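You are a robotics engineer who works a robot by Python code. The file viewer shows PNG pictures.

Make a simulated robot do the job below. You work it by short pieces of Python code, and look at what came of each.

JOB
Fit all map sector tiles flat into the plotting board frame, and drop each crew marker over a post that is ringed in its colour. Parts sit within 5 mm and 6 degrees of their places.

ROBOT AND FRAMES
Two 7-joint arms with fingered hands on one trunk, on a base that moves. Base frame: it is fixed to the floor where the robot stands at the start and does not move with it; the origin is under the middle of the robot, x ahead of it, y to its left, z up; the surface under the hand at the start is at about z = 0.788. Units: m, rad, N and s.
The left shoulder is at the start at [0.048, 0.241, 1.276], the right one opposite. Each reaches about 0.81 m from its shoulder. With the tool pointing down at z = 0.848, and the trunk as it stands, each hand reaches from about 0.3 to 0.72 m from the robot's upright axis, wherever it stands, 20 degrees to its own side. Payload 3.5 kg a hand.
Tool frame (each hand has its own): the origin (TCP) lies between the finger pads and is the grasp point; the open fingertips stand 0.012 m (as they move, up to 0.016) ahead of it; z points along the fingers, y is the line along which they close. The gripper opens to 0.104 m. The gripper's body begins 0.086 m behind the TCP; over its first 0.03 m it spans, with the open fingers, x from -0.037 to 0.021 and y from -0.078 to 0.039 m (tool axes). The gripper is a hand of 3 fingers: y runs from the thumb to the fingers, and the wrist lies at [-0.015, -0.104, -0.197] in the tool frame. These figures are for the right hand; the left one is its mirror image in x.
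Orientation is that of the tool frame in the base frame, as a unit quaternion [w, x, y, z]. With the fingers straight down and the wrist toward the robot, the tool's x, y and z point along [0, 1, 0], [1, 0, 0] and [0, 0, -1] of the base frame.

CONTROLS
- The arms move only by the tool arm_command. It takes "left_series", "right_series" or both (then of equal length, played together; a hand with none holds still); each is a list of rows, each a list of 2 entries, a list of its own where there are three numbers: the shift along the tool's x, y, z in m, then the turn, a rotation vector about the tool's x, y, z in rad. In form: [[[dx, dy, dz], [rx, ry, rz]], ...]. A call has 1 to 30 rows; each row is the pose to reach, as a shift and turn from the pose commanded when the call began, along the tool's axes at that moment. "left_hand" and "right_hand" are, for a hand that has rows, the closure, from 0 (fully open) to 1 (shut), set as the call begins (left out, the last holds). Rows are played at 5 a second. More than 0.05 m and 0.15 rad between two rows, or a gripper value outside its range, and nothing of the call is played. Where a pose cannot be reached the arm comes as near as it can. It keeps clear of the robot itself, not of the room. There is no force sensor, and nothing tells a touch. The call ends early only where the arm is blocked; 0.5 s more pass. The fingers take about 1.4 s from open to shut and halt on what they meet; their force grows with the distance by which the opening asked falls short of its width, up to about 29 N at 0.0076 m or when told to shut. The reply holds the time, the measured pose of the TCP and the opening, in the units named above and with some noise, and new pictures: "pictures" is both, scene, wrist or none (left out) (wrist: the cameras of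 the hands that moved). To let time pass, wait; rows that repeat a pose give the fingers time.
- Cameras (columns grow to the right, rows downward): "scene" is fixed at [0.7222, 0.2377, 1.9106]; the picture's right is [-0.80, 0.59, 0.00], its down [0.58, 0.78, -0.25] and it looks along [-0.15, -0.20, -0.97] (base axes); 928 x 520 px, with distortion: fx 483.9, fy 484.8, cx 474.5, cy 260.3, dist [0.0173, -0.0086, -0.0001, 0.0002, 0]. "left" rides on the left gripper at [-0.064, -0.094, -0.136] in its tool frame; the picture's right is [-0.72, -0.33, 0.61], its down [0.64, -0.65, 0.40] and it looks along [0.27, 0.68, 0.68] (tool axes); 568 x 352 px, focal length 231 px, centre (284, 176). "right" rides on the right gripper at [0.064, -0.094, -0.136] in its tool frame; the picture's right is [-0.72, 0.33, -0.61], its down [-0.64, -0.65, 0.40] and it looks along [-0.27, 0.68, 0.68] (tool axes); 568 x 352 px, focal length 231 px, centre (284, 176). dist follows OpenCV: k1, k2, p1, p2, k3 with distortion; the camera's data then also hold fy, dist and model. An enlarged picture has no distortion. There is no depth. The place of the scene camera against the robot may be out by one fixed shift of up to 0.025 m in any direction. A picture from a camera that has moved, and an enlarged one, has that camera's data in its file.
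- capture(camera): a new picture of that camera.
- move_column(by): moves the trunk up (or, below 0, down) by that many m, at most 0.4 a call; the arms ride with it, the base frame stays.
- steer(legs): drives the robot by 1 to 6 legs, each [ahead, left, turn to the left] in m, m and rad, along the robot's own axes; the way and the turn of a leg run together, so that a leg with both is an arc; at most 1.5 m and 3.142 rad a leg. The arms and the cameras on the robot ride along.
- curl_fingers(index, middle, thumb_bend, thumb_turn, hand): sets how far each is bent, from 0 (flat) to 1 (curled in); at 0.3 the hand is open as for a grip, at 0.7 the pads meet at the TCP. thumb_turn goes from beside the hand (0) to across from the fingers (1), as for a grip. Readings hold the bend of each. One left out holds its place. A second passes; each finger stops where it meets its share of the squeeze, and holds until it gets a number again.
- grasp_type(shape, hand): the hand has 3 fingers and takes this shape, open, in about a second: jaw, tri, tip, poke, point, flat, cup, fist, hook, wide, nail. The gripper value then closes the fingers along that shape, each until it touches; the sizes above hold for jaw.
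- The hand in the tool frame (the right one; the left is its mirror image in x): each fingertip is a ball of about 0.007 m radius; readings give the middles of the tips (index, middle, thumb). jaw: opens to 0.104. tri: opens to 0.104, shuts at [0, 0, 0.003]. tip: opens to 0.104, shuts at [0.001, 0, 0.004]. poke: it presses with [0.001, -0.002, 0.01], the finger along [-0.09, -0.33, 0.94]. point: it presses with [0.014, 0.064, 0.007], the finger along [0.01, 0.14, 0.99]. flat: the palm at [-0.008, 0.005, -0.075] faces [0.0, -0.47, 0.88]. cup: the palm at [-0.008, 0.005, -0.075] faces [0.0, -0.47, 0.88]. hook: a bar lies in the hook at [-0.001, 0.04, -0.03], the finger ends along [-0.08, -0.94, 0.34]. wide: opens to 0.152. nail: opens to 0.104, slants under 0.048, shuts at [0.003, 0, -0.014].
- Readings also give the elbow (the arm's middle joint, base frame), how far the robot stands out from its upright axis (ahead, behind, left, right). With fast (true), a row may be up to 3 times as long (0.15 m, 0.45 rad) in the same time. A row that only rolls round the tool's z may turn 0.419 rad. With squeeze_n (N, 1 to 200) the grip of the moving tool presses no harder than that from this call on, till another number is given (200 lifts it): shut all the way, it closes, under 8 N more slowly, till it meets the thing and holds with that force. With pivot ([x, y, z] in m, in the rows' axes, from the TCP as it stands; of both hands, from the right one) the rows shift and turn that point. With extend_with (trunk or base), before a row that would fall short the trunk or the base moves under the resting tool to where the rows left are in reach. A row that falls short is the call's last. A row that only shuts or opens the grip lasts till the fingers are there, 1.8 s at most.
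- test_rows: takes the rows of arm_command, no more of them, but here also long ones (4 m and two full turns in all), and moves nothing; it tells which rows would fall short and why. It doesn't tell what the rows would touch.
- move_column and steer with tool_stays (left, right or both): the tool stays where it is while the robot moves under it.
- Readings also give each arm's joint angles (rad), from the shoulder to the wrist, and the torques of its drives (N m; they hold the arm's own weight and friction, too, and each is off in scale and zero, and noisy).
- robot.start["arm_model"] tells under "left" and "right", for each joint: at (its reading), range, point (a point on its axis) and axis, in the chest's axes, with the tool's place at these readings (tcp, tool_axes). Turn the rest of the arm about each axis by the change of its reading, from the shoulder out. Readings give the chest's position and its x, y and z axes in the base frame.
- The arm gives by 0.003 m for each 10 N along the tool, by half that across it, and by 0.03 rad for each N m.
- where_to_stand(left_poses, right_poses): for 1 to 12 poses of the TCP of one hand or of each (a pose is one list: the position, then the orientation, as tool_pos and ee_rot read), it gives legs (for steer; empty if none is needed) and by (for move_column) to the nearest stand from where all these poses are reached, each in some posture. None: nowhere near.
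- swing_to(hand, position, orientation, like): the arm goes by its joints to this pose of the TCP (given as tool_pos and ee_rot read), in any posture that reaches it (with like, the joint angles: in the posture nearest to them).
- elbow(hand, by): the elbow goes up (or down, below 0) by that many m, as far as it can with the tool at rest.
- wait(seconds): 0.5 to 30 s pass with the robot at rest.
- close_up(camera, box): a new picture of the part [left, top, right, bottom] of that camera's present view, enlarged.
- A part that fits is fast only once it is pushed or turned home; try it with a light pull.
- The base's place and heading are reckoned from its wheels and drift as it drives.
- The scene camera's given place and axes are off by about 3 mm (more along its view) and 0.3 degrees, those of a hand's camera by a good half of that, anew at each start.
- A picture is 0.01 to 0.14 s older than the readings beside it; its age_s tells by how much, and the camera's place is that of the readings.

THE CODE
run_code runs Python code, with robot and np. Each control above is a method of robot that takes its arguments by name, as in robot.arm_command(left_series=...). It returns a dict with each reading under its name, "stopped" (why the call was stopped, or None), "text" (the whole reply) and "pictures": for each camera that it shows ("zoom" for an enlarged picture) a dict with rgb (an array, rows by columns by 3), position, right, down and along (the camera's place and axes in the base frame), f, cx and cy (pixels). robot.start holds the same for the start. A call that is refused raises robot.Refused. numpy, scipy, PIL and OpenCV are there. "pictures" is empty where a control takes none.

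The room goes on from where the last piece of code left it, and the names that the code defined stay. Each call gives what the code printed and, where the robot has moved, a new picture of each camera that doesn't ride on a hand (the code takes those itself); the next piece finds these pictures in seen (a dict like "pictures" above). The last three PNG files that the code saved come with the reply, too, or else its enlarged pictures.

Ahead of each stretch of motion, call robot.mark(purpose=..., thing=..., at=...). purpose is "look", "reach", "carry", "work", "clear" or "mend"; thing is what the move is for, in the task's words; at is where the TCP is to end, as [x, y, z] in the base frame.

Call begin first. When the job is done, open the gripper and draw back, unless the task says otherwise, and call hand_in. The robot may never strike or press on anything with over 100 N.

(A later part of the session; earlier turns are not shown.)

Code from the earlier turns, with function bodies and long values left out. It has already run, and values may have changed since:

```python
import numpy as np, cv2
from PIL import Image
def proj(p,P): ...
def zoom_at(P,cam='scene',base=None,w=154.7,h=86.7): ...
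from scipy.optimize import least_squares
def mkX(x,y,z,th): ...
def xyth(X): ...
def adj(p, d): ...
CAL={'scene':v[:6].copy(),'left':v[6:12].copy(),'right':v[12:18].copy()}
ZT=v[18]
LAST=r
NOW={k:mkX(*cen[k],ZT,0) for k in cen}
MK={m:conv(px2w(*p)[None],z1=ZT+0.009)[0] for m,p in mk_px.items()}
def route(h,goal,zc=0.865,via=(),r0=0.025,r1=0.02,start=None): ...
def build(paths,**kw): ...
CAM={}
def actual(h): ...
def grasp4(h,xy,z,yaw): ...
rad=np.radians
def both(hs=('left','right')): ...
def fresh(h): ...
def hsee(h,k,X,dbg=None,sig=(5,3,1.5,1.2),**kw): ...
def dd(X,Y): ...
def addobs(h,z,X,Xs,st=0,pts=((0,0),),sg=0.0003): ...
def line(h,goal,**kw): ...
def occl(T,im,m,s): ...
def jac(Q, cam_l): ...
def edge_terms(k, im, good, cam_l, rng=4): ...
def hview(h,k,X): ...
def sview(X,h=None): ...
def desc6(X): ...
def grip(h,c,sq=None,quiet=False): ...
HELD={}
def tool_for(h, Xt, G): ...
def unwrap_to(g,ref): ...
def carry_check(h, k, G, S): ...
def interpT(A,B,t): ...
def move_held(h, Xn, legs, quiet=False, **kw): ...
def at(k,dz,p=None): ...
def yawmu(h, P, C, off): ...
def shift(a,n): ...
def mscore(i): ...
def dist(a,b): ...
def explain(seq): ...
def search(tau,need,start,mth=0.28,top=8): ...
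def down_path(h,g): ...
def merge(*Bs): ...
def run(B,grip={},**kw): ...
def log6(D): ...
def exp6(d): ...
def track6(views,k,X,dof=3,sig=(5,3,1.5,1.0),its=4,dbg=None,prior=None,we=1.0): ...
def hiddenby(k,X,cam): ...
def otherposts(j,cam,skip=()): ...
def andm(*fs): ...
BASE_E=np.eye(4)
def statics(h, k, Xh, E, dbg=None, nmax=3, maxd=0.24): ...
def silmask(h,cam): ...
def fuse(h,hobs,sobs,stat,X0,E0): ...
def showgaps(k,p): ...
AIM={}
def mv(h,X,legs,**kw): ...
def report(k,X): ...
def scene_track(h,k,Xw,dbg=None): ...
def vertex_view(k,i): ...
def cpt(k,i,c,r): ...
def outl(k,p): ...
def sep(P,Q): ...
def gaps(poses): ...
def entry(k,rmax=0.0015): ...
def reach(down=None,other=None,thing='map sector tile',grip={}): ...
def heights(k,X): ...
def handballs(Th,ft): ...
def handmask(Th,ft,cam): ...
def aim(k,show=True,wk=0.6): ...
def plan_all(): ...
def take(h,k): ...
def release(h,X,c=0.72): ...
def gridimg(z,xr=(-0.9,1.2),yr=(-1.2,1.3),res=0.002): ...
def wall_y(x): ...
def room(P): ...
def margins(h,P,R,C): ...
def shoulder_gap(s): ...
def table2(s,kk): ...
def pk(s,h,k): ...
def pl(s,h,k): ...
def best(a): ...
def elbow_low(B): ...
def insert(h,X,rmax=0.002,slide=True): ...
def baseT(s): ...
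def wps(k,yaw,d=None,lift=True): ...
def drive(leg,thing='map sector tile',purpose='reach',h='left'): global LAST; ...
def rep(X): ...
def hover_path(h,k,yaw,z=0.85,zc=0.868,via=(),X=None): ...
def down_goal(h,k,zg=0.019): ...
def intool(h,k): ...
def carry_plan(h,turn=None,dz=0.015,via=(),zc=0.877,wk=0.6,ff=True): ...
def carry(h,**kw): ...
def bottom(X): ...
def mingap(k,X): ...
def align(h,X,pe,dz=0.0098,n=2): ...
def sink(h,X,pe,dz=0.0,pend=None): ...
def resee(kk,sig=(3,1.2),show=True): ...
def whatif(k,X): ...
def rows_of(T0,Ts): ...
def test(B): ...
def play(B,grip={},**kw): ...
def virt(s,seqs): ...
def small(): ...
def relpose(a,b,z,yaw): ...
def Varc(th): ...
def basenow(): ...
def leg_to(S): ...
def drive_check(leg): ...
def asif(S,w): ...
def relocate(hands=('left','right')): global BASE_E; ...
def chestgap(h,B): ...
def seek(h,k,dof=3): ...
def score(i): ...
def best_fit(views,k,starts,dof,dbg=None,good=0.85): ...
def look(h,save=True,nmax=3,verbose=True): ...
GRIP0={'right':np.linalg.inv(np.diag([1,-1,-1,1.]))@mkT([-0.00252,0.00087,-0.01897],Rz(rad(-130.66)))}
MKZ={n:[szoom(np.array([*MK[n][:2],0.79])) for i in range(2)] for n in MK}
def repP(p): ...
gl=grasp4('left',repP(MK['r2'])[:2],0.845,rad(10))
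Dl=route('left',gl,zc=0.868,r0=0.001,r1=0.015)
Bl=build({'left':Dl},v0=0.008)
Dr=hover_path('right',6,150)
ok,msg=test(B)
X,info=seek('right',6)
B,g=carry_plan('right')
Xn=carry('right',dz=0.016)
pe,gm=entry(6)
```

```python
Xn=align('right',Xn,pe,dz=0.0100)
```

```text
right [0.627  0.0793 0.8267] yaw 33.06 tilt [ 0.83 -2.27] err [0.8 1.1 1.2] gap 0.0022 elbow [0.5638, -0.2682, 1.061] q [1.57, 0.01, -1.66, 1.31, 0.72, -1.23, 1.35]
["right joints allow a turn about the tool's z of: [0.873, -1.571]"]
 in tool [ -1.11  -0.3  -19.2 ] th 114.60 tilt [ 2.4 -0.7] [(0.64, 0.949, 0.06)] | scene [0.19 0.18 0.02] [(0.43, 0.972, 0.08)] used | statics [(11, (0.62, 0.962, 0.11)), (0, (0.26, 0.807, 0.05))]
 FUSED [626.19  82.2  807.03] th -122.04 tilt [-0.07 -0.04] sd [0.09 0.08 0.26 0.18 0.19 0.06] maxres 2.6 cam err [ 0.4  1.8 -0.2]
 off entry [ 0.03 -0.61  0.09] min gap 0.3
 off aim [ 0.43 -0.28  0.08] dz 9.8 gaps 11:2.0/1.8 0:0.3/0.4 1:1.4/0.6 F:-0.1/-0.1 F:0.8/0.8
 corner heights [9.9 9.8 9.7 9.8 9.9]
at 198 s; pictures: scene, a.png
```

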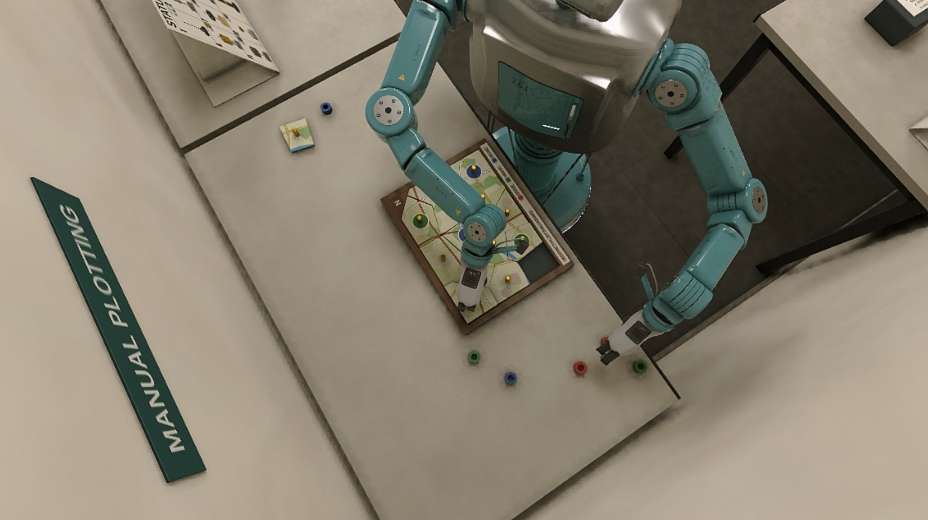

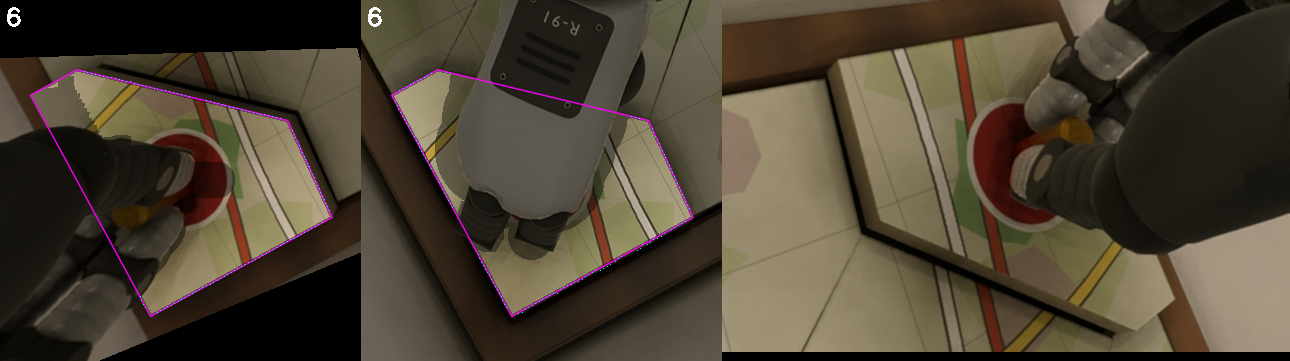

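```python
pe2=pe+[0.0001,0.00025,0];Xn=sink('right',Xn,pe2,pend=(pe+AIM[6])/2)
```

```text
right [0.6273 0.0796 0.8173] yaw 33.04 tilt [ 0.77 -2.17] err [1.2 1.  1.7] gap 0.0022 elbow [0.5619, -0.2699, 1.0593] q [1.56, 0.0, -1.68, 1.3, 0.72, -1.21, 1.36]
["right joints allow a turn about the tool's z of: [0.873, -1.571]"]
 in tool [ -1.05  -0.21 -19.02] th 114.69 tilt [ 2.33 -0.76] [(0.64, 0.945, 0.05)] | scene [ 0.04 -0.05 -0.02] [(0.42, 0.962, 0.08)] used | statics [(1, (0.81, 0.783, 0.06)), (11, (0.59, 0.978, 0.11)), (0, (0.26, 0.907, 0.06))]
 FUSED [625.99  82.58 797.47] th -122.07 tilt [0.1  0.01] sd [0.07 0.07 0.18 0.16 0.18 0.06] maxres 1.2 cam err [ 0.   1.8 -0.9]
 off aim [0.23 0.1  0.05] dz 0.3 gaps 11:2.1/2.0 0:0.7/0.8 1:1.1/0.4 F:0.2/0.1 F:0.4/0.4
 corner heights [0.2 0.3 0.4 0.3 0.2]
at 199 s; pictures: scene, a.png
```

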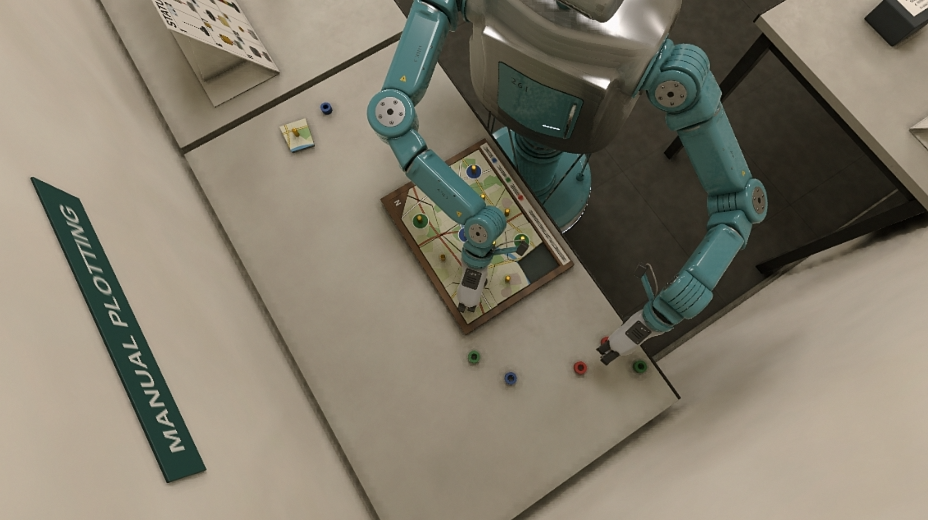

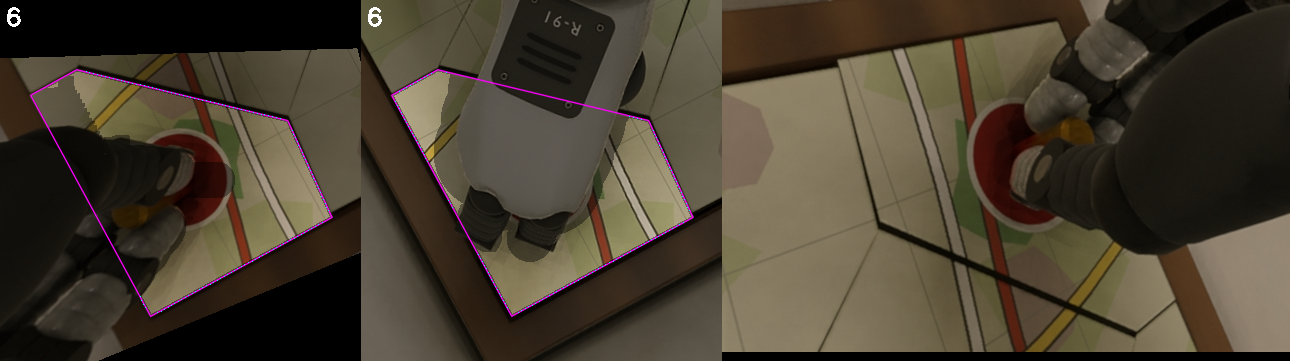

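```python
release('right',Xn);GRIP0['right']=None
for yaw in (120,130,140,150):
    B=build({'right':hover_path('right',7,yaw)},v0=0.008);print(yaw,test(B));elbow_low(B)
    T=BASE_E@B['right'][0][-1];print('   wrist',(T@[-0.015,-0.104,-0.197,1]).round(3),room((T@[-0.015,-0.104,-0.197,1])[:3]).round(3),'cam',(T@[0.064,-0.094,-0.136,1]).round(3),room((T@[0.064,-0.094,-0.136,1])[:3]).round(3))
    print('  ',virt(xyth(basenow()),{'right':wps(7,yaw)}))
```

```text
["right joints allow a turn about the tool's z of: [0.873, -1.571]"]
 on release [ 0.01  0.12 -0.  ] off aim [0.24 0.21 0.05] dz 0.2 gaps 11:2.2/2.1 0:0.8/0.9 1:1.1/0.4 F:0.2/0.1 F:0.3/0.3
 corner heights [-0.1  0.3  0.3  0.2 -0. ]
120 (True, '18 rows: every row is in reach')
 elbow guess right lowest [ 0.564 -0.267  1.066] room 0.107 at [ 0.52 -0.63  1.11] end q [ 1.6   1.3  -1.64  1.01  2.25 -1.62 -2.01] ikerr 0.0000
   wrist [ 0.798 -0.615  1.047  1.   ] 0.11 cam [ 0.725 -0.646  0.986  1.   ] 0.079
   12 rows: every row is in reach
130 (True, '18 rows: every row is in reach')
 elbow guess right lowest [ 0.564 -0.267  1.066] room 0.107 at [ 0.54 -0.61  1.1 ] end q [ 1.6   1.24 -1.63  0.93  2.19 -1.73 -2.16] ikerr 0.0000
   wrist [ 0.811 -0.602  1.047  1.   ] 0.123 cam [ 0.745 -0.646  0.986  1.   ] 0.079
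   12 rows: every row is in reach
140 (True, '18 rows: every row is in reach')
 elbow guess right lowest [ 0.564 -0.267  1.066] room 0.107 at [ 0.53 -0.62  1.11] end q [ 1.6   1.18 -1.62  0.87  2.13 -1.81 -2.3 ] ikerr 0.0000
   wrist [ 0.823 -0.588  1.047  1.   ] 0.137 cam [ 0.764 -0.642  0.986  1.   ] 0.083
   12 rows: every row is in reach
150 (True, '19 rows: every row is in reach')
 elbow guess right lowest [ 0.564 -0.267  1.066] room 0.107 at [ 0.54 -0.61  1.11] end q [ 1.6   1.13 -1.61  0.84  2.05 -1.89 -2.45] ikerr 0.0000
   wrist [ 0.831 -0.571  1.047  1.   ] 0.154 cam [ 0.783 -0.635  0.986  1.   ] 0.09
   12 rows: every row is in reach
at 201 s; pictures: scene, a.png
```

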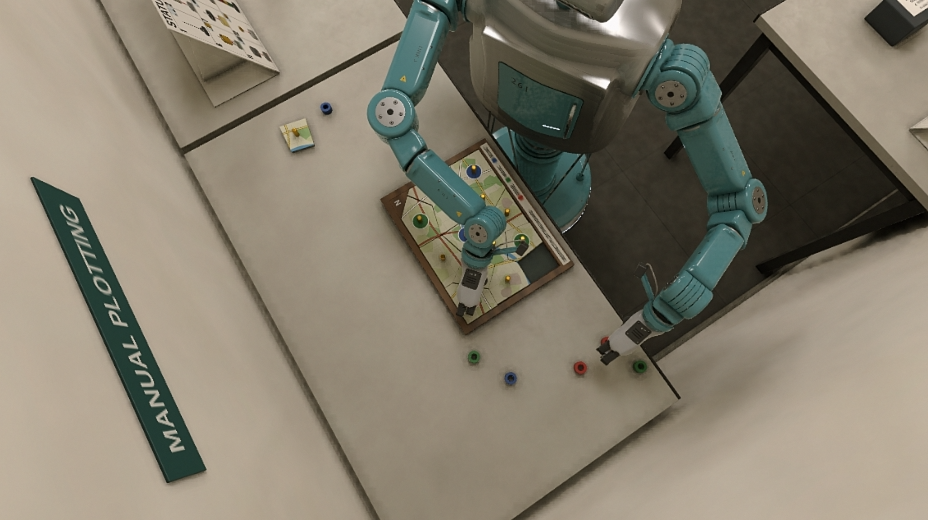

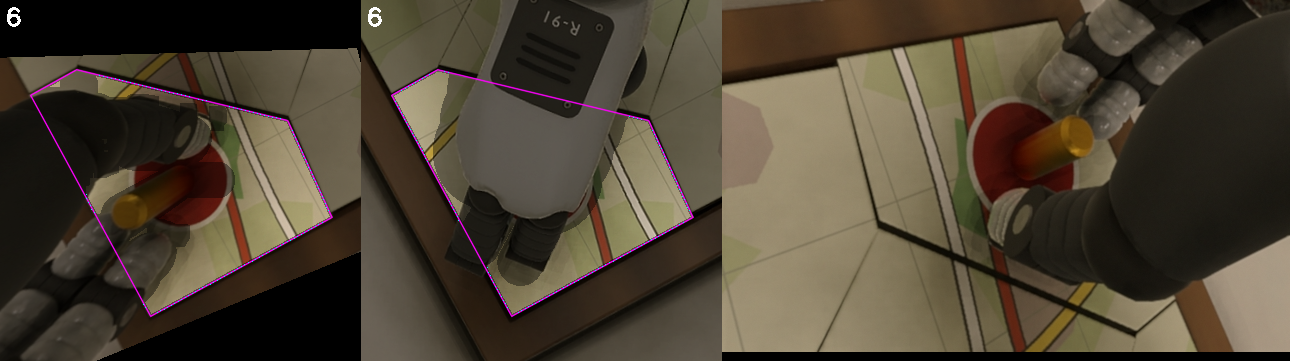

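```python
reach(other={'right':hover_path('right',7,145)})
X,info=seek('right',7);print(dd(X,rep(NOW[7])),info['v'])
resee([6,1,3,11,0],show=2);plan_all();small()
```

```text
elbow guess right lowest [ 0.564 -0.267  1.066] room 0.107 at [ 0.53 -0.62  1.11] end q [ 1.6   1.15 -1.62  0.85  2.09 -1.85 -2.37] ikerr 0.0000
right [ 0.7329 -0.5366  0.8504] yaw 145.01 tilt [0.24 0.18] err [ 0.6 -0.9  0.4] gap 0.0265 elbow [0.5509, -0.5941, 1.0966] q [1.56, 1.15, -1.55, 0.86, 2.07, -1.87, -2.37]
["right joints allow a turn about the tool's z of: [1.92, -0.873]"]
[ 2.95 -2.14 -0.05] [(0.77, 0.856, 0.06)]
 tile 6 moved [0.04 0.02 0.03] off target [ 0.88  0.57 -0.03] [(0.98, 0.995, 0.09)] 
 tile 1 moved [-0.01  0.    0.01] off target [ 0.79 -0.49 -1.13] [(0.98, 0.969, 0.15)] 
 tile 3 moved [-0.  0. -0.] off target [ 0.31 -0.06 -0.93] [(0.96, 0.994, 0.08)] 
 tile 11 moved [ 0.  0. -0.] off target [ 0.23 -0.25 -0.19] [(1.0, 0.994, 0.16)] 
 tile 0 moved [ 0. -0. -0.] off target [0.56 0.76 0.2 ] [(0.98, 0.992, 0.12)] 
7 [ 0.2  0.1 -0.4] 1:1.4/2.3 3:1.7/1.0 F:1.0/0.4 F:1.3/0.7
at 205 s; pictures: scene, view.png
```

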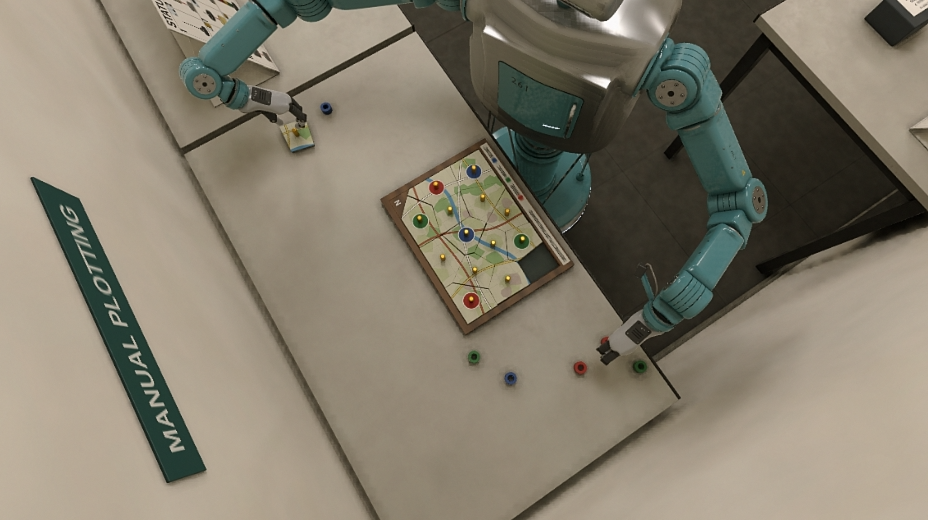

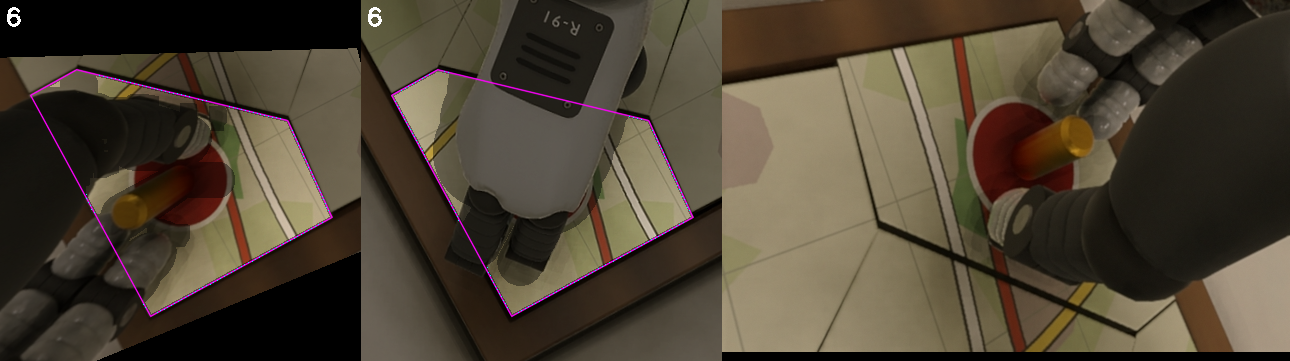

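```python
fresh('right');PB2=(dict(CAM['right']),actual('right').copy(),BASE_E.copy())
cam=adj(CAM['right'],CAL['right']);uv=proj(cam,repP([*MK['b2'],0.79]));print(uv)
ZB2=zoom_at(repP([*MK['b2'],0.79]),'right',cam,94.7,58.7)
g=down_goal('right',7);reach(down=('right',g));X7=take('right',7);GRIP0['right']=HELD['right'][1].copy()
B,g=carry_plan('right');print(test(B),chestgap('right',B));Image.fromarray(ZB2['rgb']).save('b.png')
```

```text
[219.75859138 142.73145628]
 hand cam vs scene [ 2.95 -2.14 -0.05] [(0.77, 0.857, 0.07)]
 elbow guess right lowest [ 0.56  -0.577  1.079] room 0.111 at [ 0.55 -0.59  1.09] end q [ 1.47  1.08 -1.57  0.74  2.08 -1.8  -2.46] ikerr 0.0000
right [ 0.7351 -0.5363  0.8087] yaw 144.99 tilt [0.07 0.33] err [0.5 0.5 0.5] gap 0.0265 elbow [0.561, -0.5754, 1.0786] q [1.46, 1.09, -1.55, 0.74, 2.07, -1.81, -2.45]
["right joints allow a turn about the tool's z of: [1.745, -0.698]"]
 post in tool [-1.6  0.3 18.9] [ 2.81 -1.28 -0.05] z 789.8 [(0.52, 0.792, 0.04)]
["right joints allow a turn about the tool's z of: [1.745, -0.698]"]
 gap 0.0038 [[0.0065, 0.0092, 0.004], [-0.0118, 0.0095, 0.0039], [0.0005, -0.0097, 0.003]] t 1.8
 in tool [ -2.46   0.84 -18.36] th 123.27 tilt [ 0.75 -0.29] [(0.57, 0.916, 0.04)] | scene [-0.01  0.27  0.  ] [(0.53, 0.881, 0.08)] used | statics []
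 FUSED [ 735.11 -531.2   789.86] th -1.52 tilt [-0.37 -0.18] sd [0.08 0.63 0.97 0.18 0.23 0.1 ] maxres 1.9 cam err [-2.8  0.8 -0.7]
 aim 7 [ 0.42 -0.12 -0.43] least later gaps []
 gaps 1:1.2/2.0 3:1.4/0.7 F:1.3/0.7 F:1.6/1.0
 goal [0.444  0.1038 0.8306] yaw 68.6 clear (np.float64(8.9), 'tile 1')
 elbow guess right lowest [ 0.546 -0.245  1.057] room 0.105 at [ 0.53 -0.62  1.11] end q [ 1.54 -0.08 -1.68  1.6   0.78 -1.14  1.1 ] ikerr 0.0000
(True, '22 rows: every row is in reach') 0.2393628073677832
at 208 s; pictures: scene, a.png, b.png
```

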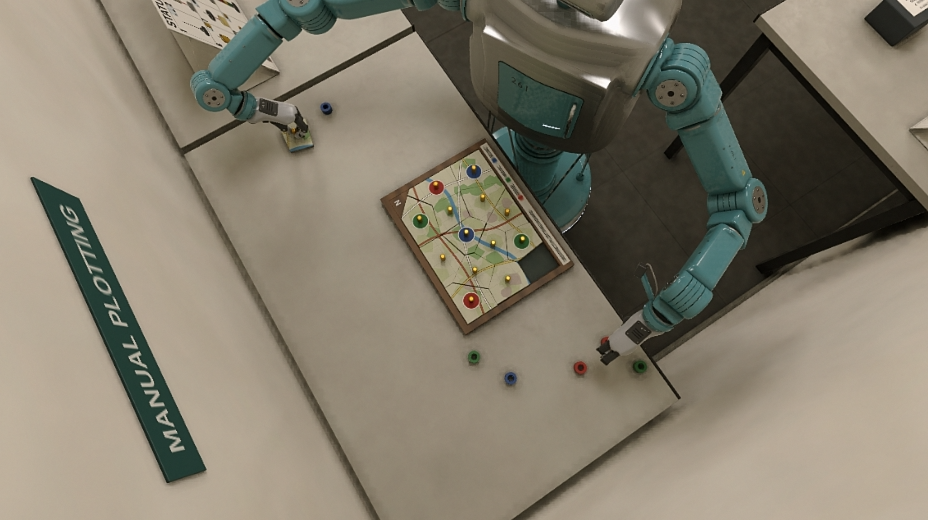

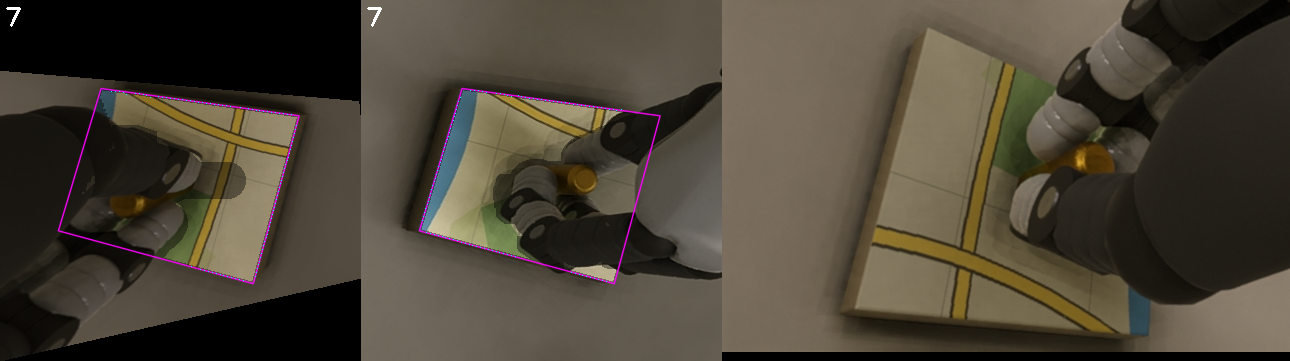

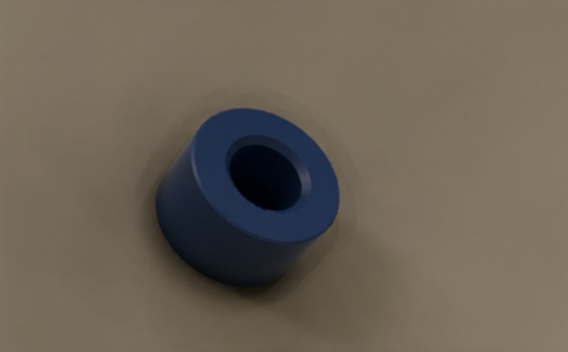

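```python
Xn=carry('right',dz=0.016);pe,gm=entry(7)
```

```text
aim 7 [ 0.42 -0.12 -0.43] least later gaps []
 gaps 1:1.2/2.0 3:1.4/0.7 F:1.3/0.7 F:1.6/1.0
 goal [0.444  0.1038 0.8316] yaw 68.6 clear (np.float64(9.0), 'tile 1')
 elbow guess right lowest [ 0.546 -0.245  1.058] room 0.105 at [ 0.53 -0.62  1.11] end q [ 1.55 -0.08 -1.68  1.6   0.78 -1.14  1.1 ] ikerr 0.0000
right [0.4458 0.1042 0.8338] yaw 68.72 tilt [ 0.06 -0.01] err [1.7 0.4 2.2] gap 0.0035 elbow [0.5439, -0.2442, 1.0437] q [1.5, -0.07, -1.62, 1.61, 0.75, -1.19, 1.05]
["right joints allow a turn about the tool's z of: [0.873, -1.571]"]
 in tool [ -2.61   1.   -18.59] th 123.90 tilt [ 2.52 -1.51] [(0.57, 0.92, 0.04)] | scene [0.07 0.   0.05] [(0.33, 0.941, 0.26)] used | statics [(3, (0.61, 0.983, 0.05)), (1, (0.36, 0.95, 0.06)), (6, (0.84, 0.905, 0.21))]
 FUSED [443.6  105.45 814.21] th -77.07 tilt [-1.71  2.29] sd [0.07 0.07 0.18 0.19 0.18 0.08] maxres 1.6 cam err [-1.2  2.4 -0.8]
 off aim [0.75 2.5  1.66] dz 17.0 gaps 1:-0.0/2.6 3:4.9/1.9 F:-2.5/-0.8 F:1.3/2.7
 corner heights [14.4 17.5 19.7 16.3]
 entry [-0.32  0.35 -0.  ] gaps 1:1.5/2.4 3:1.8/1.1 F:0.9/0.3 F:1.2/0.7
at 213 s; pictures: scene, a.png
```

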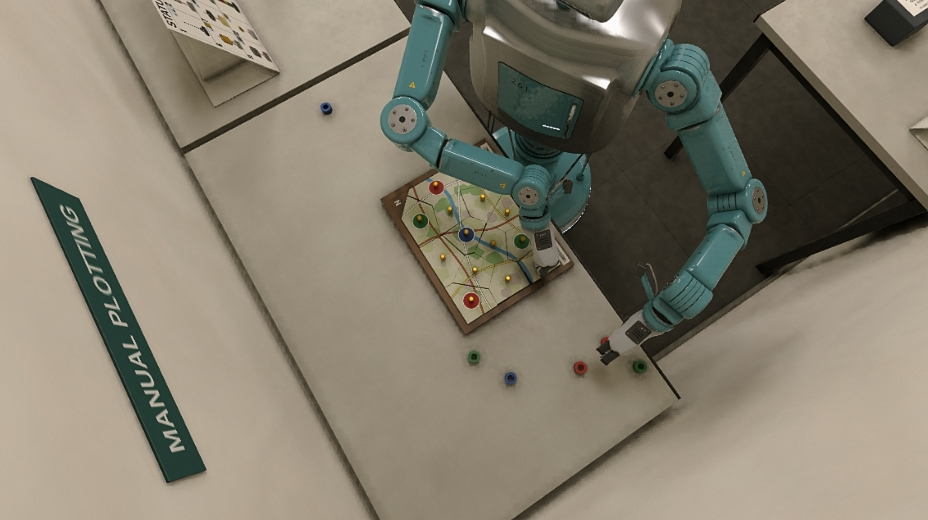

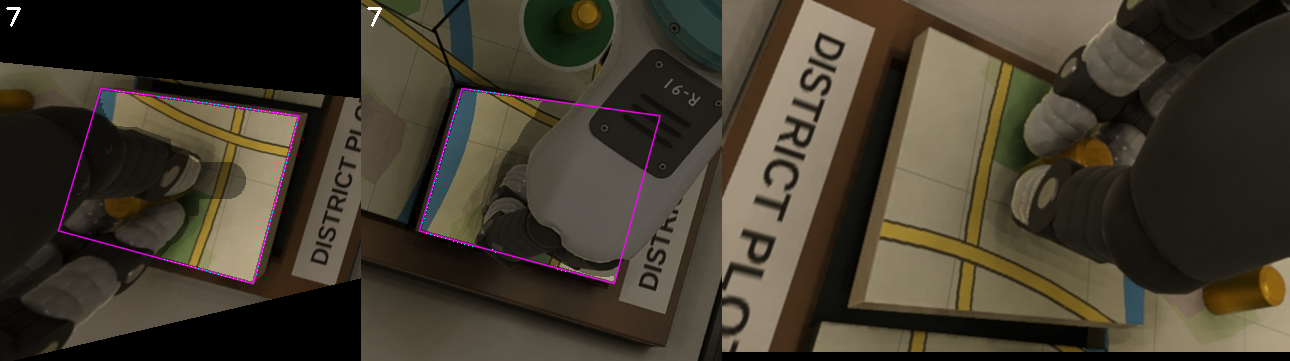

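```python
Xn=align('right',Xn,pe,dz=0.0100)
```

```text
right [0.4437 0.101  0.8261] yaw 66.82 tilt [ 1.61 -2.18] err [ 1.5 -0.3  1.7] gap 0.0044 elbow [0.545, -0.2503, 1.0311] q [1.45, -0.07, -1.63, 1.64, 0.64, -1.23, 1.11]
["right joints allow a turn about the tool's z of: [0.873, -1.745]"]
 in tool [ -3.15   0.88 -18.31] th 123.19 tilt [1.87 0.19] [(0.55, 0.915, 0.04)] | scene [ 0.07 -0.01  0.21] [(0.37, 0.782, 0.09)] used | statics [(3, (0.61, 0.973, 0.06)), (6, (0.77, 0.881, 0.19)), (11, (0.56, 0.945, 0.11))]
 FUSED [443.35 103.2  807.26] th -79.53 tilt [ 0.04 -1.46] sd [0.07 0.08 0.18 0.21 0.18 0.09] maxres 1.9 cam err [-0.4  2.9 -0.3]
 off entry [ 0.81 -0.1  -0.79] min gap 0.6
 off aim [ 0.5   0.26 -0.8 ] dz 10.1 gaps 1:1.1/1.1 3:1.1/1.6 F:1.6/-0.2 F:2.5/1.0
 corner heights [11.2  9.2  9.  11. ]
at 213 s; pictures: scene, a.png
```

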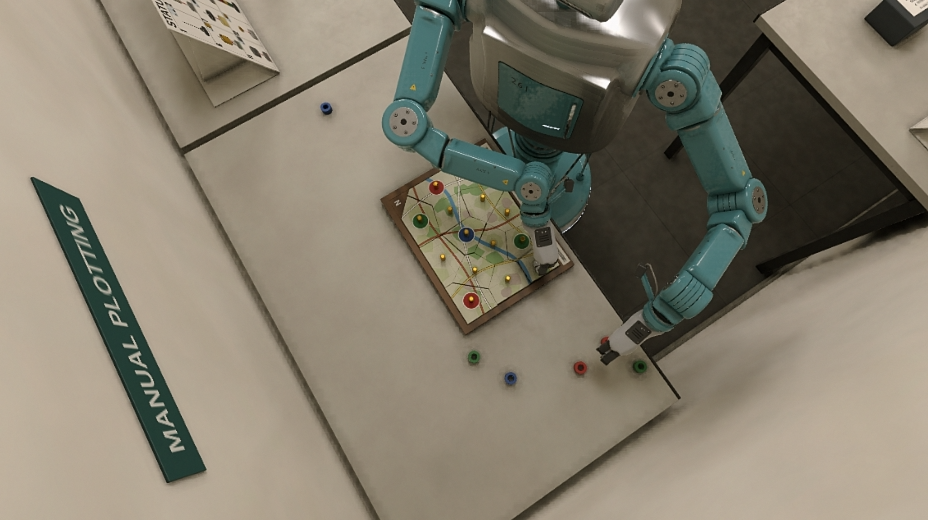

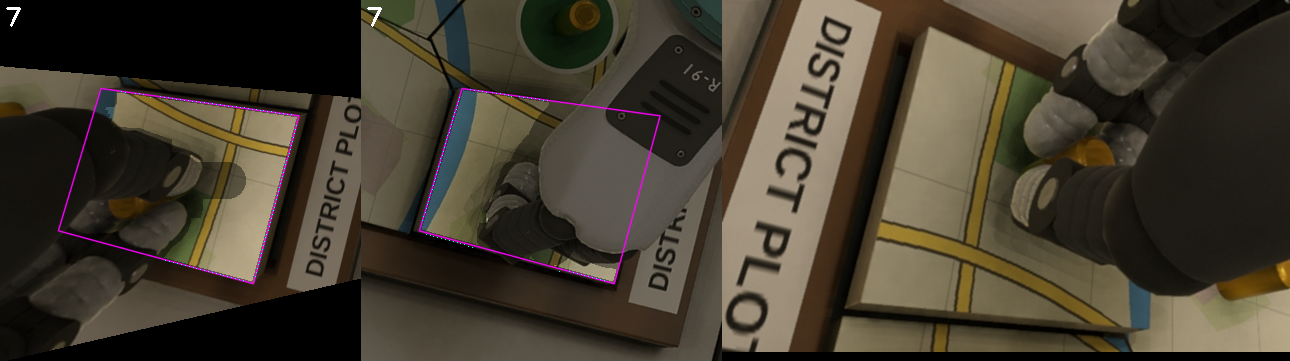

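```python
Xn=sink('right',Xn,pe+[0.0002,-0.0002,rad(-0.2)],pend=AIM[7])
```

```text
right [0.444  0.1011 0.8164] yaw 67.83 tilt [ 1.69 -1.01] err [1.8 0.2 2. ] gap 0.0044 elbow [0.5424, -0.2557, 1.0238] q [1.43, -0.06, -1.64, 1.63, 0.64, -1.19, 1.09]
["right joints allow a turn about the tool's z of: [1.047, -1.745]"]
 in tool [ -3.1    0.92 -18.28] th 123.22 tilt [ 2.18 -0.22] [(0.55, 0.922, 0.03)] | scene [0.1  0.01 0.05] [(0.36, 0.779, 0.07)] used | statics [(3, (0.6, 0.983, 0.06)), (6, (0.74, 0.871, 0.22)), (1, (0.34, 0.956, 0.07))]
 FUSED [442.15 103.38 797.17] th -78.60 tilt [-0.03  0.02] sd [0.07 0.08 0.18 0.21 0.18 0.08] maxres 1.8 cam err [-1.7  2.7 -1. ]
 off aim [-0.7   0.43  0.14] dz -0.0 gaps 1:1.9/2.9 3:2.0/1.1 F:0.8/0.4 F:0.8/0.4
 corner heights [-0.1 -0.  -0.  -0. ]
at 214 s; pictures: scene, a.png
```

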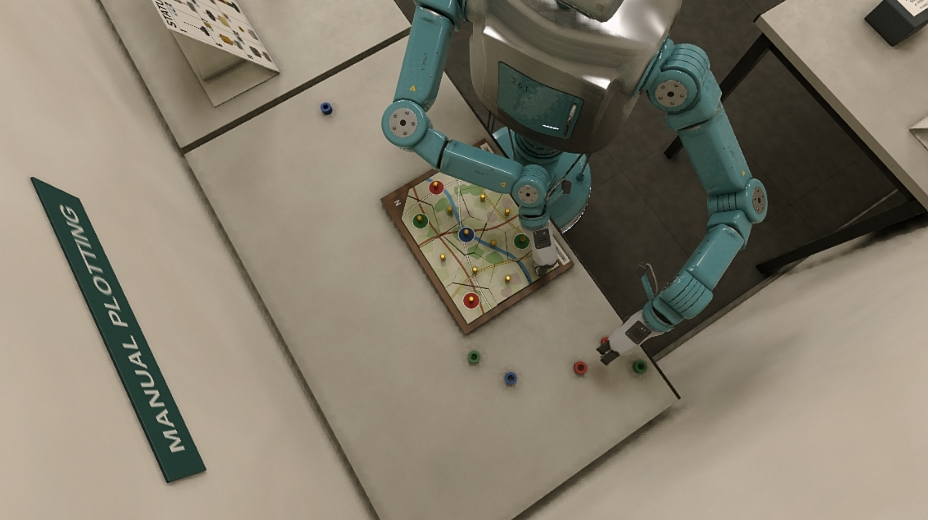

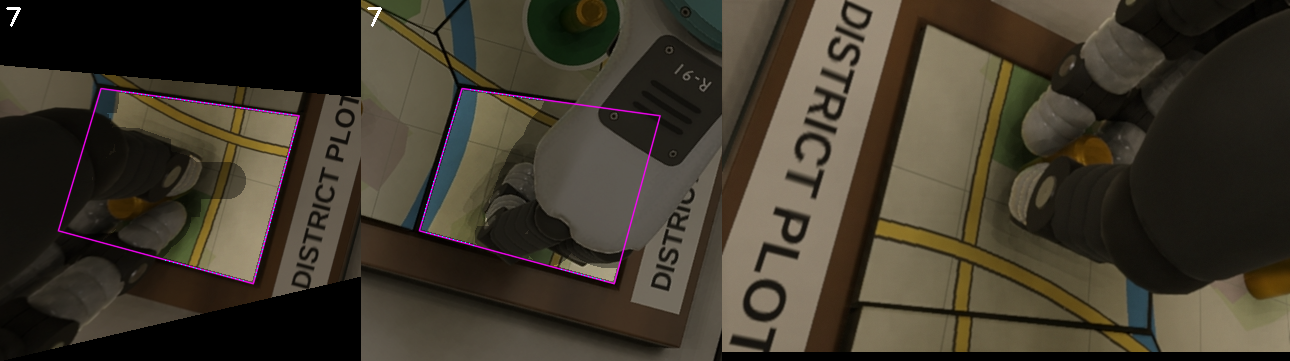

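```python
release('right',Xn);GRIP0['right']=None
```

```text
["right joints allow a turn about the tool's z of: [1.047, -1.745]"]
 on release [ 0.15 -0.1   0.03] off aim [-0.55  0.33  0.17] dz -0.0 gaps 1:1.7/2.7 3:1.9/1.0 F:0.9/0.5 F:0.9/0.5
 corner heights [-0.1  0.1  0.1 -0.1]
at 216 s; pictures: scene, a.png
```

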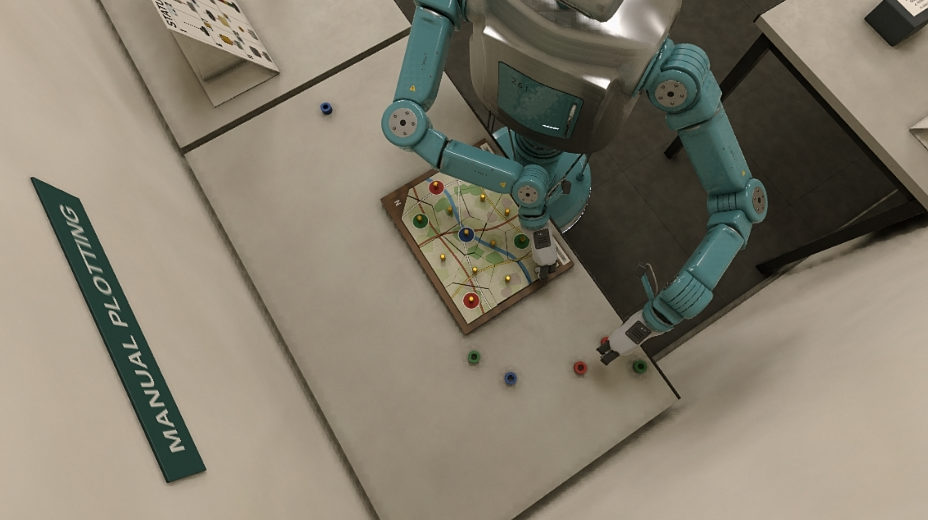

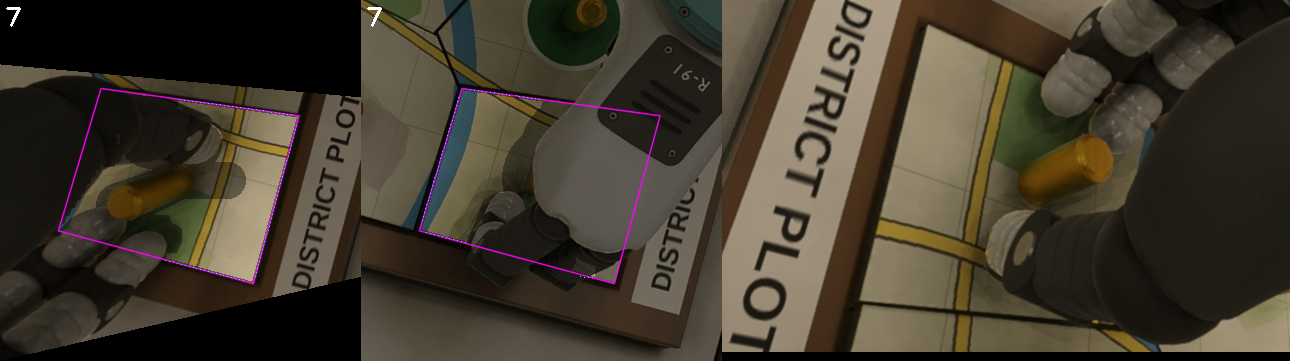

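```python
fresh('left');cam=adj(CAM['left'],CAL['left'])
ZR2=zoom_at(repP([*MK['r2'],0.79]),'left',cam,94.7,58.7)
Image.fromarray(np.hstack([CAM['left']['rgb'],ZR2['rgb']])).save('b.png');print(LAST['left_fingertips'],LAST['left_finger_gap'],actual('left').round(4))
print({k:(type(v),np.shape(v)) for k,v in ZR2.items()})
```

```text
[[-0.006, 0.0303, 0.0042], [0.011, 0.0298, 0.0035], [-0.0004, -0.0312, 0.0029]] 0.045 [[-1.748e-01  9.846e-01  1.600e-03  4.337e-01]
 [ 9.846e-01  1.748e-01 -5.000e-03  3.440e-01]
 [-5.200e-03  7.000e-04 -1.000e+00  8.446e-01]
 [ 0.000e+00  0.000e+00  0.000e+00  1.000e+00]]
{'position': (<class 'numpy.ndarray'>, (3,)), 'right': (<class 'numpy.ndarray'>, (3,)), 'down': (<class 'numpy.ndarray'>, (3,)), 'along': (<class 'numpy.ndarray'>, (3,)), 'f': (<class 'float'>, ()), 'cx': (<class 'float'>, ()), 'cy': (<class 'float'>, ()), 'age_s': (<class 'float'>, ()), 'rgb': (<class 'numpy.ndarray'>, (352, 568, 3))}
at 216 s; pictures: b.png
```

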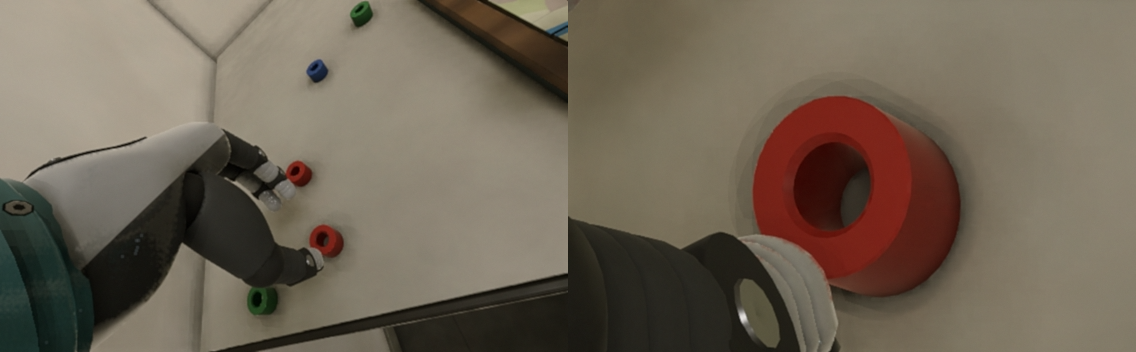

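```python
from scipy.ndimage import map_coordinates, gaussian_filter1d
ZTAB=ZT-0.008
DIM=np.array([0.01335,0.0165,0.0076,0.0066])   # outer radius, height, chamfer radius, bore radius
def mpoints(cl,dim,n=72):
    # edge points of a ring in its own frame (origin: bottom centre), as seen from cl; kinds: 0 outline, 1 crease, 2 bore bottom
    R,H,Rc,Rb=dim;a=(np.arange(n)+.5)*2*np.pi/n;u=np.c_[np.cos(a),np.sin(a),0*a];t=np.c_[-np.sin(a),np.cos(a),0*a];ez=np.array([0,0,1.])
    face=(u[:,:2]@cl[:2]-R)/np.linalg.norm(cl[:2]);out=[]
    def add(r,z,m,kind,ri,zi): out.extend((u[i],t[i],r,z,kind,ri,zi) for i in np.where(m)[0])
    add(0,1,face<-0.1,0,-1,0);add(0,1,face>0.15,1,0,0);add(0,0,face>0.15,0,0,1)
    add(1,1,face<9,1,0,0);add(2,2,(face<0.2)[::1]|(cl[2]>1.5*np.linalg.norm(cl[:2])),1,0,0)
    Pb=u*Rb+ez*(Rc-Rb);s=(H-2*(Rc-Rb))/(cl[2]-Pb[:,2]);add(2,3,np.linalg.norm((Pb+(cl-Pb)*s[:,None])[:,:2],axis=1)<Rb-0.0007,2,0,0)
    d=np.linalg.norm(cl[:2])
    if d>2*R:
        for sg in (-1,1):
            b=np.arctan2(cl[1],cl[0])+sg*np.arccos(R/d);ub=np.array([np.cos(b),np.sin(b),0])
            out.extend((ub,ez,0,4+f_,0,-1,0) for f_ in np.linspace(.12,.88,9))
    return out
def mlocal(E,dim):
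    R,H,Rc,Rb=dim;U=np.array([e[0] for e in E]);r=np.array([R,Rc,Rb])[[e[2] for e in E]]
    z=np.array([(0,H,H-(Rc-Rb),Rc-Rb)[e[3]] if e[3]<4 else (e[3]-4)*H for e in E]);return U*r[:,None]+np.outer(z,[0,0,1])
def colourful(c,col):
    c=np.asarray(c,float)+2;r,g,b=c[...,0],c[...,1],c[...,2]
    return {'r':(r>1.7*g)&(r>1.7*b)&(g<1.9*b),'g':(g>1.25*r)&(g>1.15*b),'b':(b>1.15*r)&(b>1.0*g)}[col]
def mmeasure(pics,mask,X,col,dim,rng):
    cam=pics[0];cp=np.asarray(cam['position']);cl=X[:3,:3].T@(cp-X[:3,3]);E=mpoints(cl,dim);L=mlocal(E,dim);W=lambda Q:Q@X[:3,:3].T+X[:3,3]
    P=W(L);uv=proj(cam,P);tv=proj(cam,W(L+1e-4*np.array([e[1] for e in E])))-uv;tv/=np.linalg.norm(tv,axis=1,keepdims=True);nv=np.c_[-tv[:,1],tv[:,0]]
    ins=proj(cam,W(L+5e-4*np.array([e[0]*e[5]+np.array([0,0,e[6]]) for e in E])))-uv;nv[(ins*nv).sum(1)>0]*=-1     # outlines: normal points outward
    ppm=cam['f']/np.linalg.norm(cl);kind=np.array([e[4] for e in E]);inner=np.array([e[2]>0 for e in E])
    img=np.mean([p['rgb'].astype(np.float32) for p in pics],0);st=0.0001*ppm;m=int(rng/0.0001)+9;s=np.arange(-m,m+1)*st
    prof=0
    for o in (-0.0003,0,0.0003):
        Q=uv[:,None]+nv[:,None]*s[None,:,None]+tv[:,None]*o*ppm-0.5*PIX
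        prof=prof+np.stack([map_coordinates(img[...,c],[Q[...,1],Q[...,0]],order=1,mode='nearest') for c in range(3)],-1)/3
    F=np.sqrt(prof+4);g=np.linalg.norm(gaussian_filter1d(F,max(1.2,0.9/st),axis=1,order=1),axis=-1)*max(1,1/st);cf=colourful(prof,col)
    ok=(uv[:,0]>3)&(uv[:,1]>3)&(uv[:,0]<img.shape[1]-3)&(uv[:,1]<img.shape[0]-3)
    if mask is not None: ok&=mask(P)
    res=[];w_=max(4,int(2.2/st))
    for i in np.where(ok)[0]:
        if inner[i] and rng>0.0008: continue
        r_=min(m-9,4) if inner[i] else m-9;j=np.arange(m-r_,m+r_+1);pk=j[(g[i,j]>=g[i,j-1])&(g[i,j]>g[i,j+1])&(g[i,j]>(0.10 if kind[i]==0 else 0.035))]
        lo=np.clip(pk-w_,0,2*m);hi=np.clip(pk+w_,0,2*m)
        if kind[i]==0: pk=pk[cf[i,lo]&(~cf[i,hi]|(rng<0.0008))]
        elif kind[i]==1: pk=pk[(cf[i,lo]&cf[i,hi])|(inner[i]&(cf[i,lo]|cf[i,hi]))]
        else: pk=pk[cf[i,lo]^cf[i,hi]]
        if not len(pk): continue
        p_=pk[np.argmax(g[i,pk]*np.exp(-((pk-m)/(1.2*r_))**2))];a,b,c=g[i,p_-1:p_+2];d=(p_-m+0.5*(a-c)/(a-2*b+c))*st
        res.append((i,d))
    idx=np.array([r_[0] for r_ in res],int);d=np.array([r_[1] for r_ in res])
    return dict(cam=cam,E=[E[i] for i in idx],uv=uv[idx]+nv[idx]*d[:,None],n=nv[idx],ppm=ppm,all=uv,nall=int(ok.sum()),kind=kind[idx],img=img)
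def mres(o,X,dim): 
    if not len(o['E']): return np.zeros(0)
    return ((proj(o['cam'],mlocal(o['E'],dim)@X[:3,:3].T+X[:3,3])-o['uv'])*o['n']).sum(1)/o['ppm']
def mfit(views,X,col,prior=(0.02,0.02,0.0003,0.003,0.003),rngs=(0.004,0.004,0.002,0.001,0.0006,0.0005),fitdim=False,dbg=None,extra=None):
    X0=X.copy();dim=DIM.copy();v=np.zeros(9)
    def parts(v): return X0@exp6(np.r_[v[:5],0]),DIM+v[5:]*fitdim
    for rng in rngs:
        X,dim=parts(v);obs=[mmeasure(p,m,X,col,dim,rng) for p,m in views];sc=max(0.00012,rng/5)
        def f(v):
            X,dim=parts(v);r=np.concatenate([mres(o,X,dim) for o in obs])/sc;r=np.sign(r)*np.sqrt(np.log1p(r*r))*sc/0.00012/2.5
            return np.r_[r,v[:5]/np.array(prior),v[5:]/0.002,extra(X) if extra else []]
        s=least_squares(f,v,x_scale=1e-3,max_nfev=25);v=s.x
    X,dim=parts(v);info=[(len(o['E']),o['nall'],round(float(np.median(abs(mres(o,X,dim)))*1e3),3) if len(o['E']) else 9) for o in obs]
    sd=np.sqrt(np.diag(np.linalg.inv(s.jac.T@s.jac)))[:5]*[1e3,1e3,1e3,57.3,57.3]
    if dbg is not None:
        for o in obs:
            c=o['all'].mean(0);z=360/(0.05*o['ppm']);M=np.array([[z,0,180-z*(c[0]-0.5*PIX)],[0,z,180-z*(c[1]-0.5*PIX)]]);im=cv2.warpAffine(np.clip(o['img']*1.4,0,255).astype(np.uint8),M,(360,360),flags=cv2.INTER_CUBIC)
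            cp=np.asarray(o['cam']['position']);E=mpoints(X[:3,:3].T@(cp-X[:3,3]),dim);q=proj(o['cam'],mlocal(E,dim)@X[:3,:3].T+X[:3,3])
            for p_ in (q-c)*z+180: cv2.circle(im,tuple(np.round(p_).astype(int).tolist()),0,(255,255,0),-1)
            for p_ in (o['uv']-c)*z+180: cv2.circle(im,tuple(np.round(p_).astype(int).tolist()),1,(0,255,255),-1)
            dbg.append(im)
    return X,dict(v=info,dim=dim,sd=sd.round(2))
```

```text
at 216 s; pictures: none, as the robot has not moved
```

```python
PIX=0
dbg=[];MX={}
for n in MK:
    pics=[p[0] for p in MKZ[n]];X,i=mfit([(pics,None)],mkX(*MK[n],ZTAB,0),n[0],dbg=dbg,fitdim=True);MX[n]=X
    print(n,(X[:3,3]*1e3).round(2),((X[:2,3]-MK[n])*1e3).round(2),i['v'],(i['dim']*1e3).round(2),i['sd'])
def hm_(h,cam): return andm(handmask(actual(h),LAST[h+'_fingertips'],cam['position']))
zc=adj(ZR2,CAL['left']);X,i=mfit([([zc],None)],rep(MX['r2']),'r',dbg=dbg,fitdim=True,rngs=(0.006,0.004,0.004,0.002,0.001,0.0006,0.0005));print(dd(X,rep(MX['r2'])),i['v'],(i['dim']*1e3).round(2),i['sd'])
zc=adj(ZB2,CAL['right']);X,i=mfit([([zc],None)],rep(MX['b2']),'b',dbg=dbg,fitdim=True,rngs=(0.006,0.004,0.004,0.002,0.001,0.0006,0.0005));print(dd(X,rep(MX['b2'])),i['v'],(i['dim']*1e3).round(2),i['sd'])
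Image.fromarray(np.vstack([np.hstack(dbg[:4]),np.hstack(dbg[4:8])])).save('b.png')
```

```text
g1 [696.89 190.8  781.18] [0.25 0.32] [(227, 266, 0.069)] [13.51 15.62  7.76  6.61] [0.07 0.08 0.3  0.16 0.16]
b1 [657.69 278.18 781.18] [0.26 0.48] [(222, 276, 0.047)] [13.39 15.57  7.73  6.55] [0.09 0.06 0.3  0.16 0.16]
r1 [515.46 352.8  781.18] [-0.52  0.98] [(243, 284, 0.032)] [13.48 16.48  7.74  6.51] [0.09 0.06 0.3  0.16 0.17]
r2 [428.97 346.19 781.18] [-0.98  0.42] [(234, 286, 0.05)] [13.47 16.5   7.73  6.53] [0.11 0.06 0.3  0.16 0.17]
g2 [403.73 431.05 781.18] [-1.7   1.38] [(221, 284, 0.047)] [13.3  16.64  7.74  6.52] [0.13 0.1  0.3  0.17 0.17]
b2 [ 633.23 -551.53  781.18] [ 1.85 -2.47] [(212, 244, 0.054)] [13.26 16.85  7.67  6.44] [0.06 0.22 0.3  0.17 0.16]
[-1.89  0.36 -0.  ] [(252, 276, 0.035)] [13.12 16.75  7.66  6.47] [0.13 0.14 0.3  0.16 0.16]
[ 4.5  -4.22  0.  ] [(210, 231, 0.032)] [12.9  16.94  7.63  6.4 ] [0.23 0.15 0.3  0.16 0.16]
at 216 s; pictures: b.png
```

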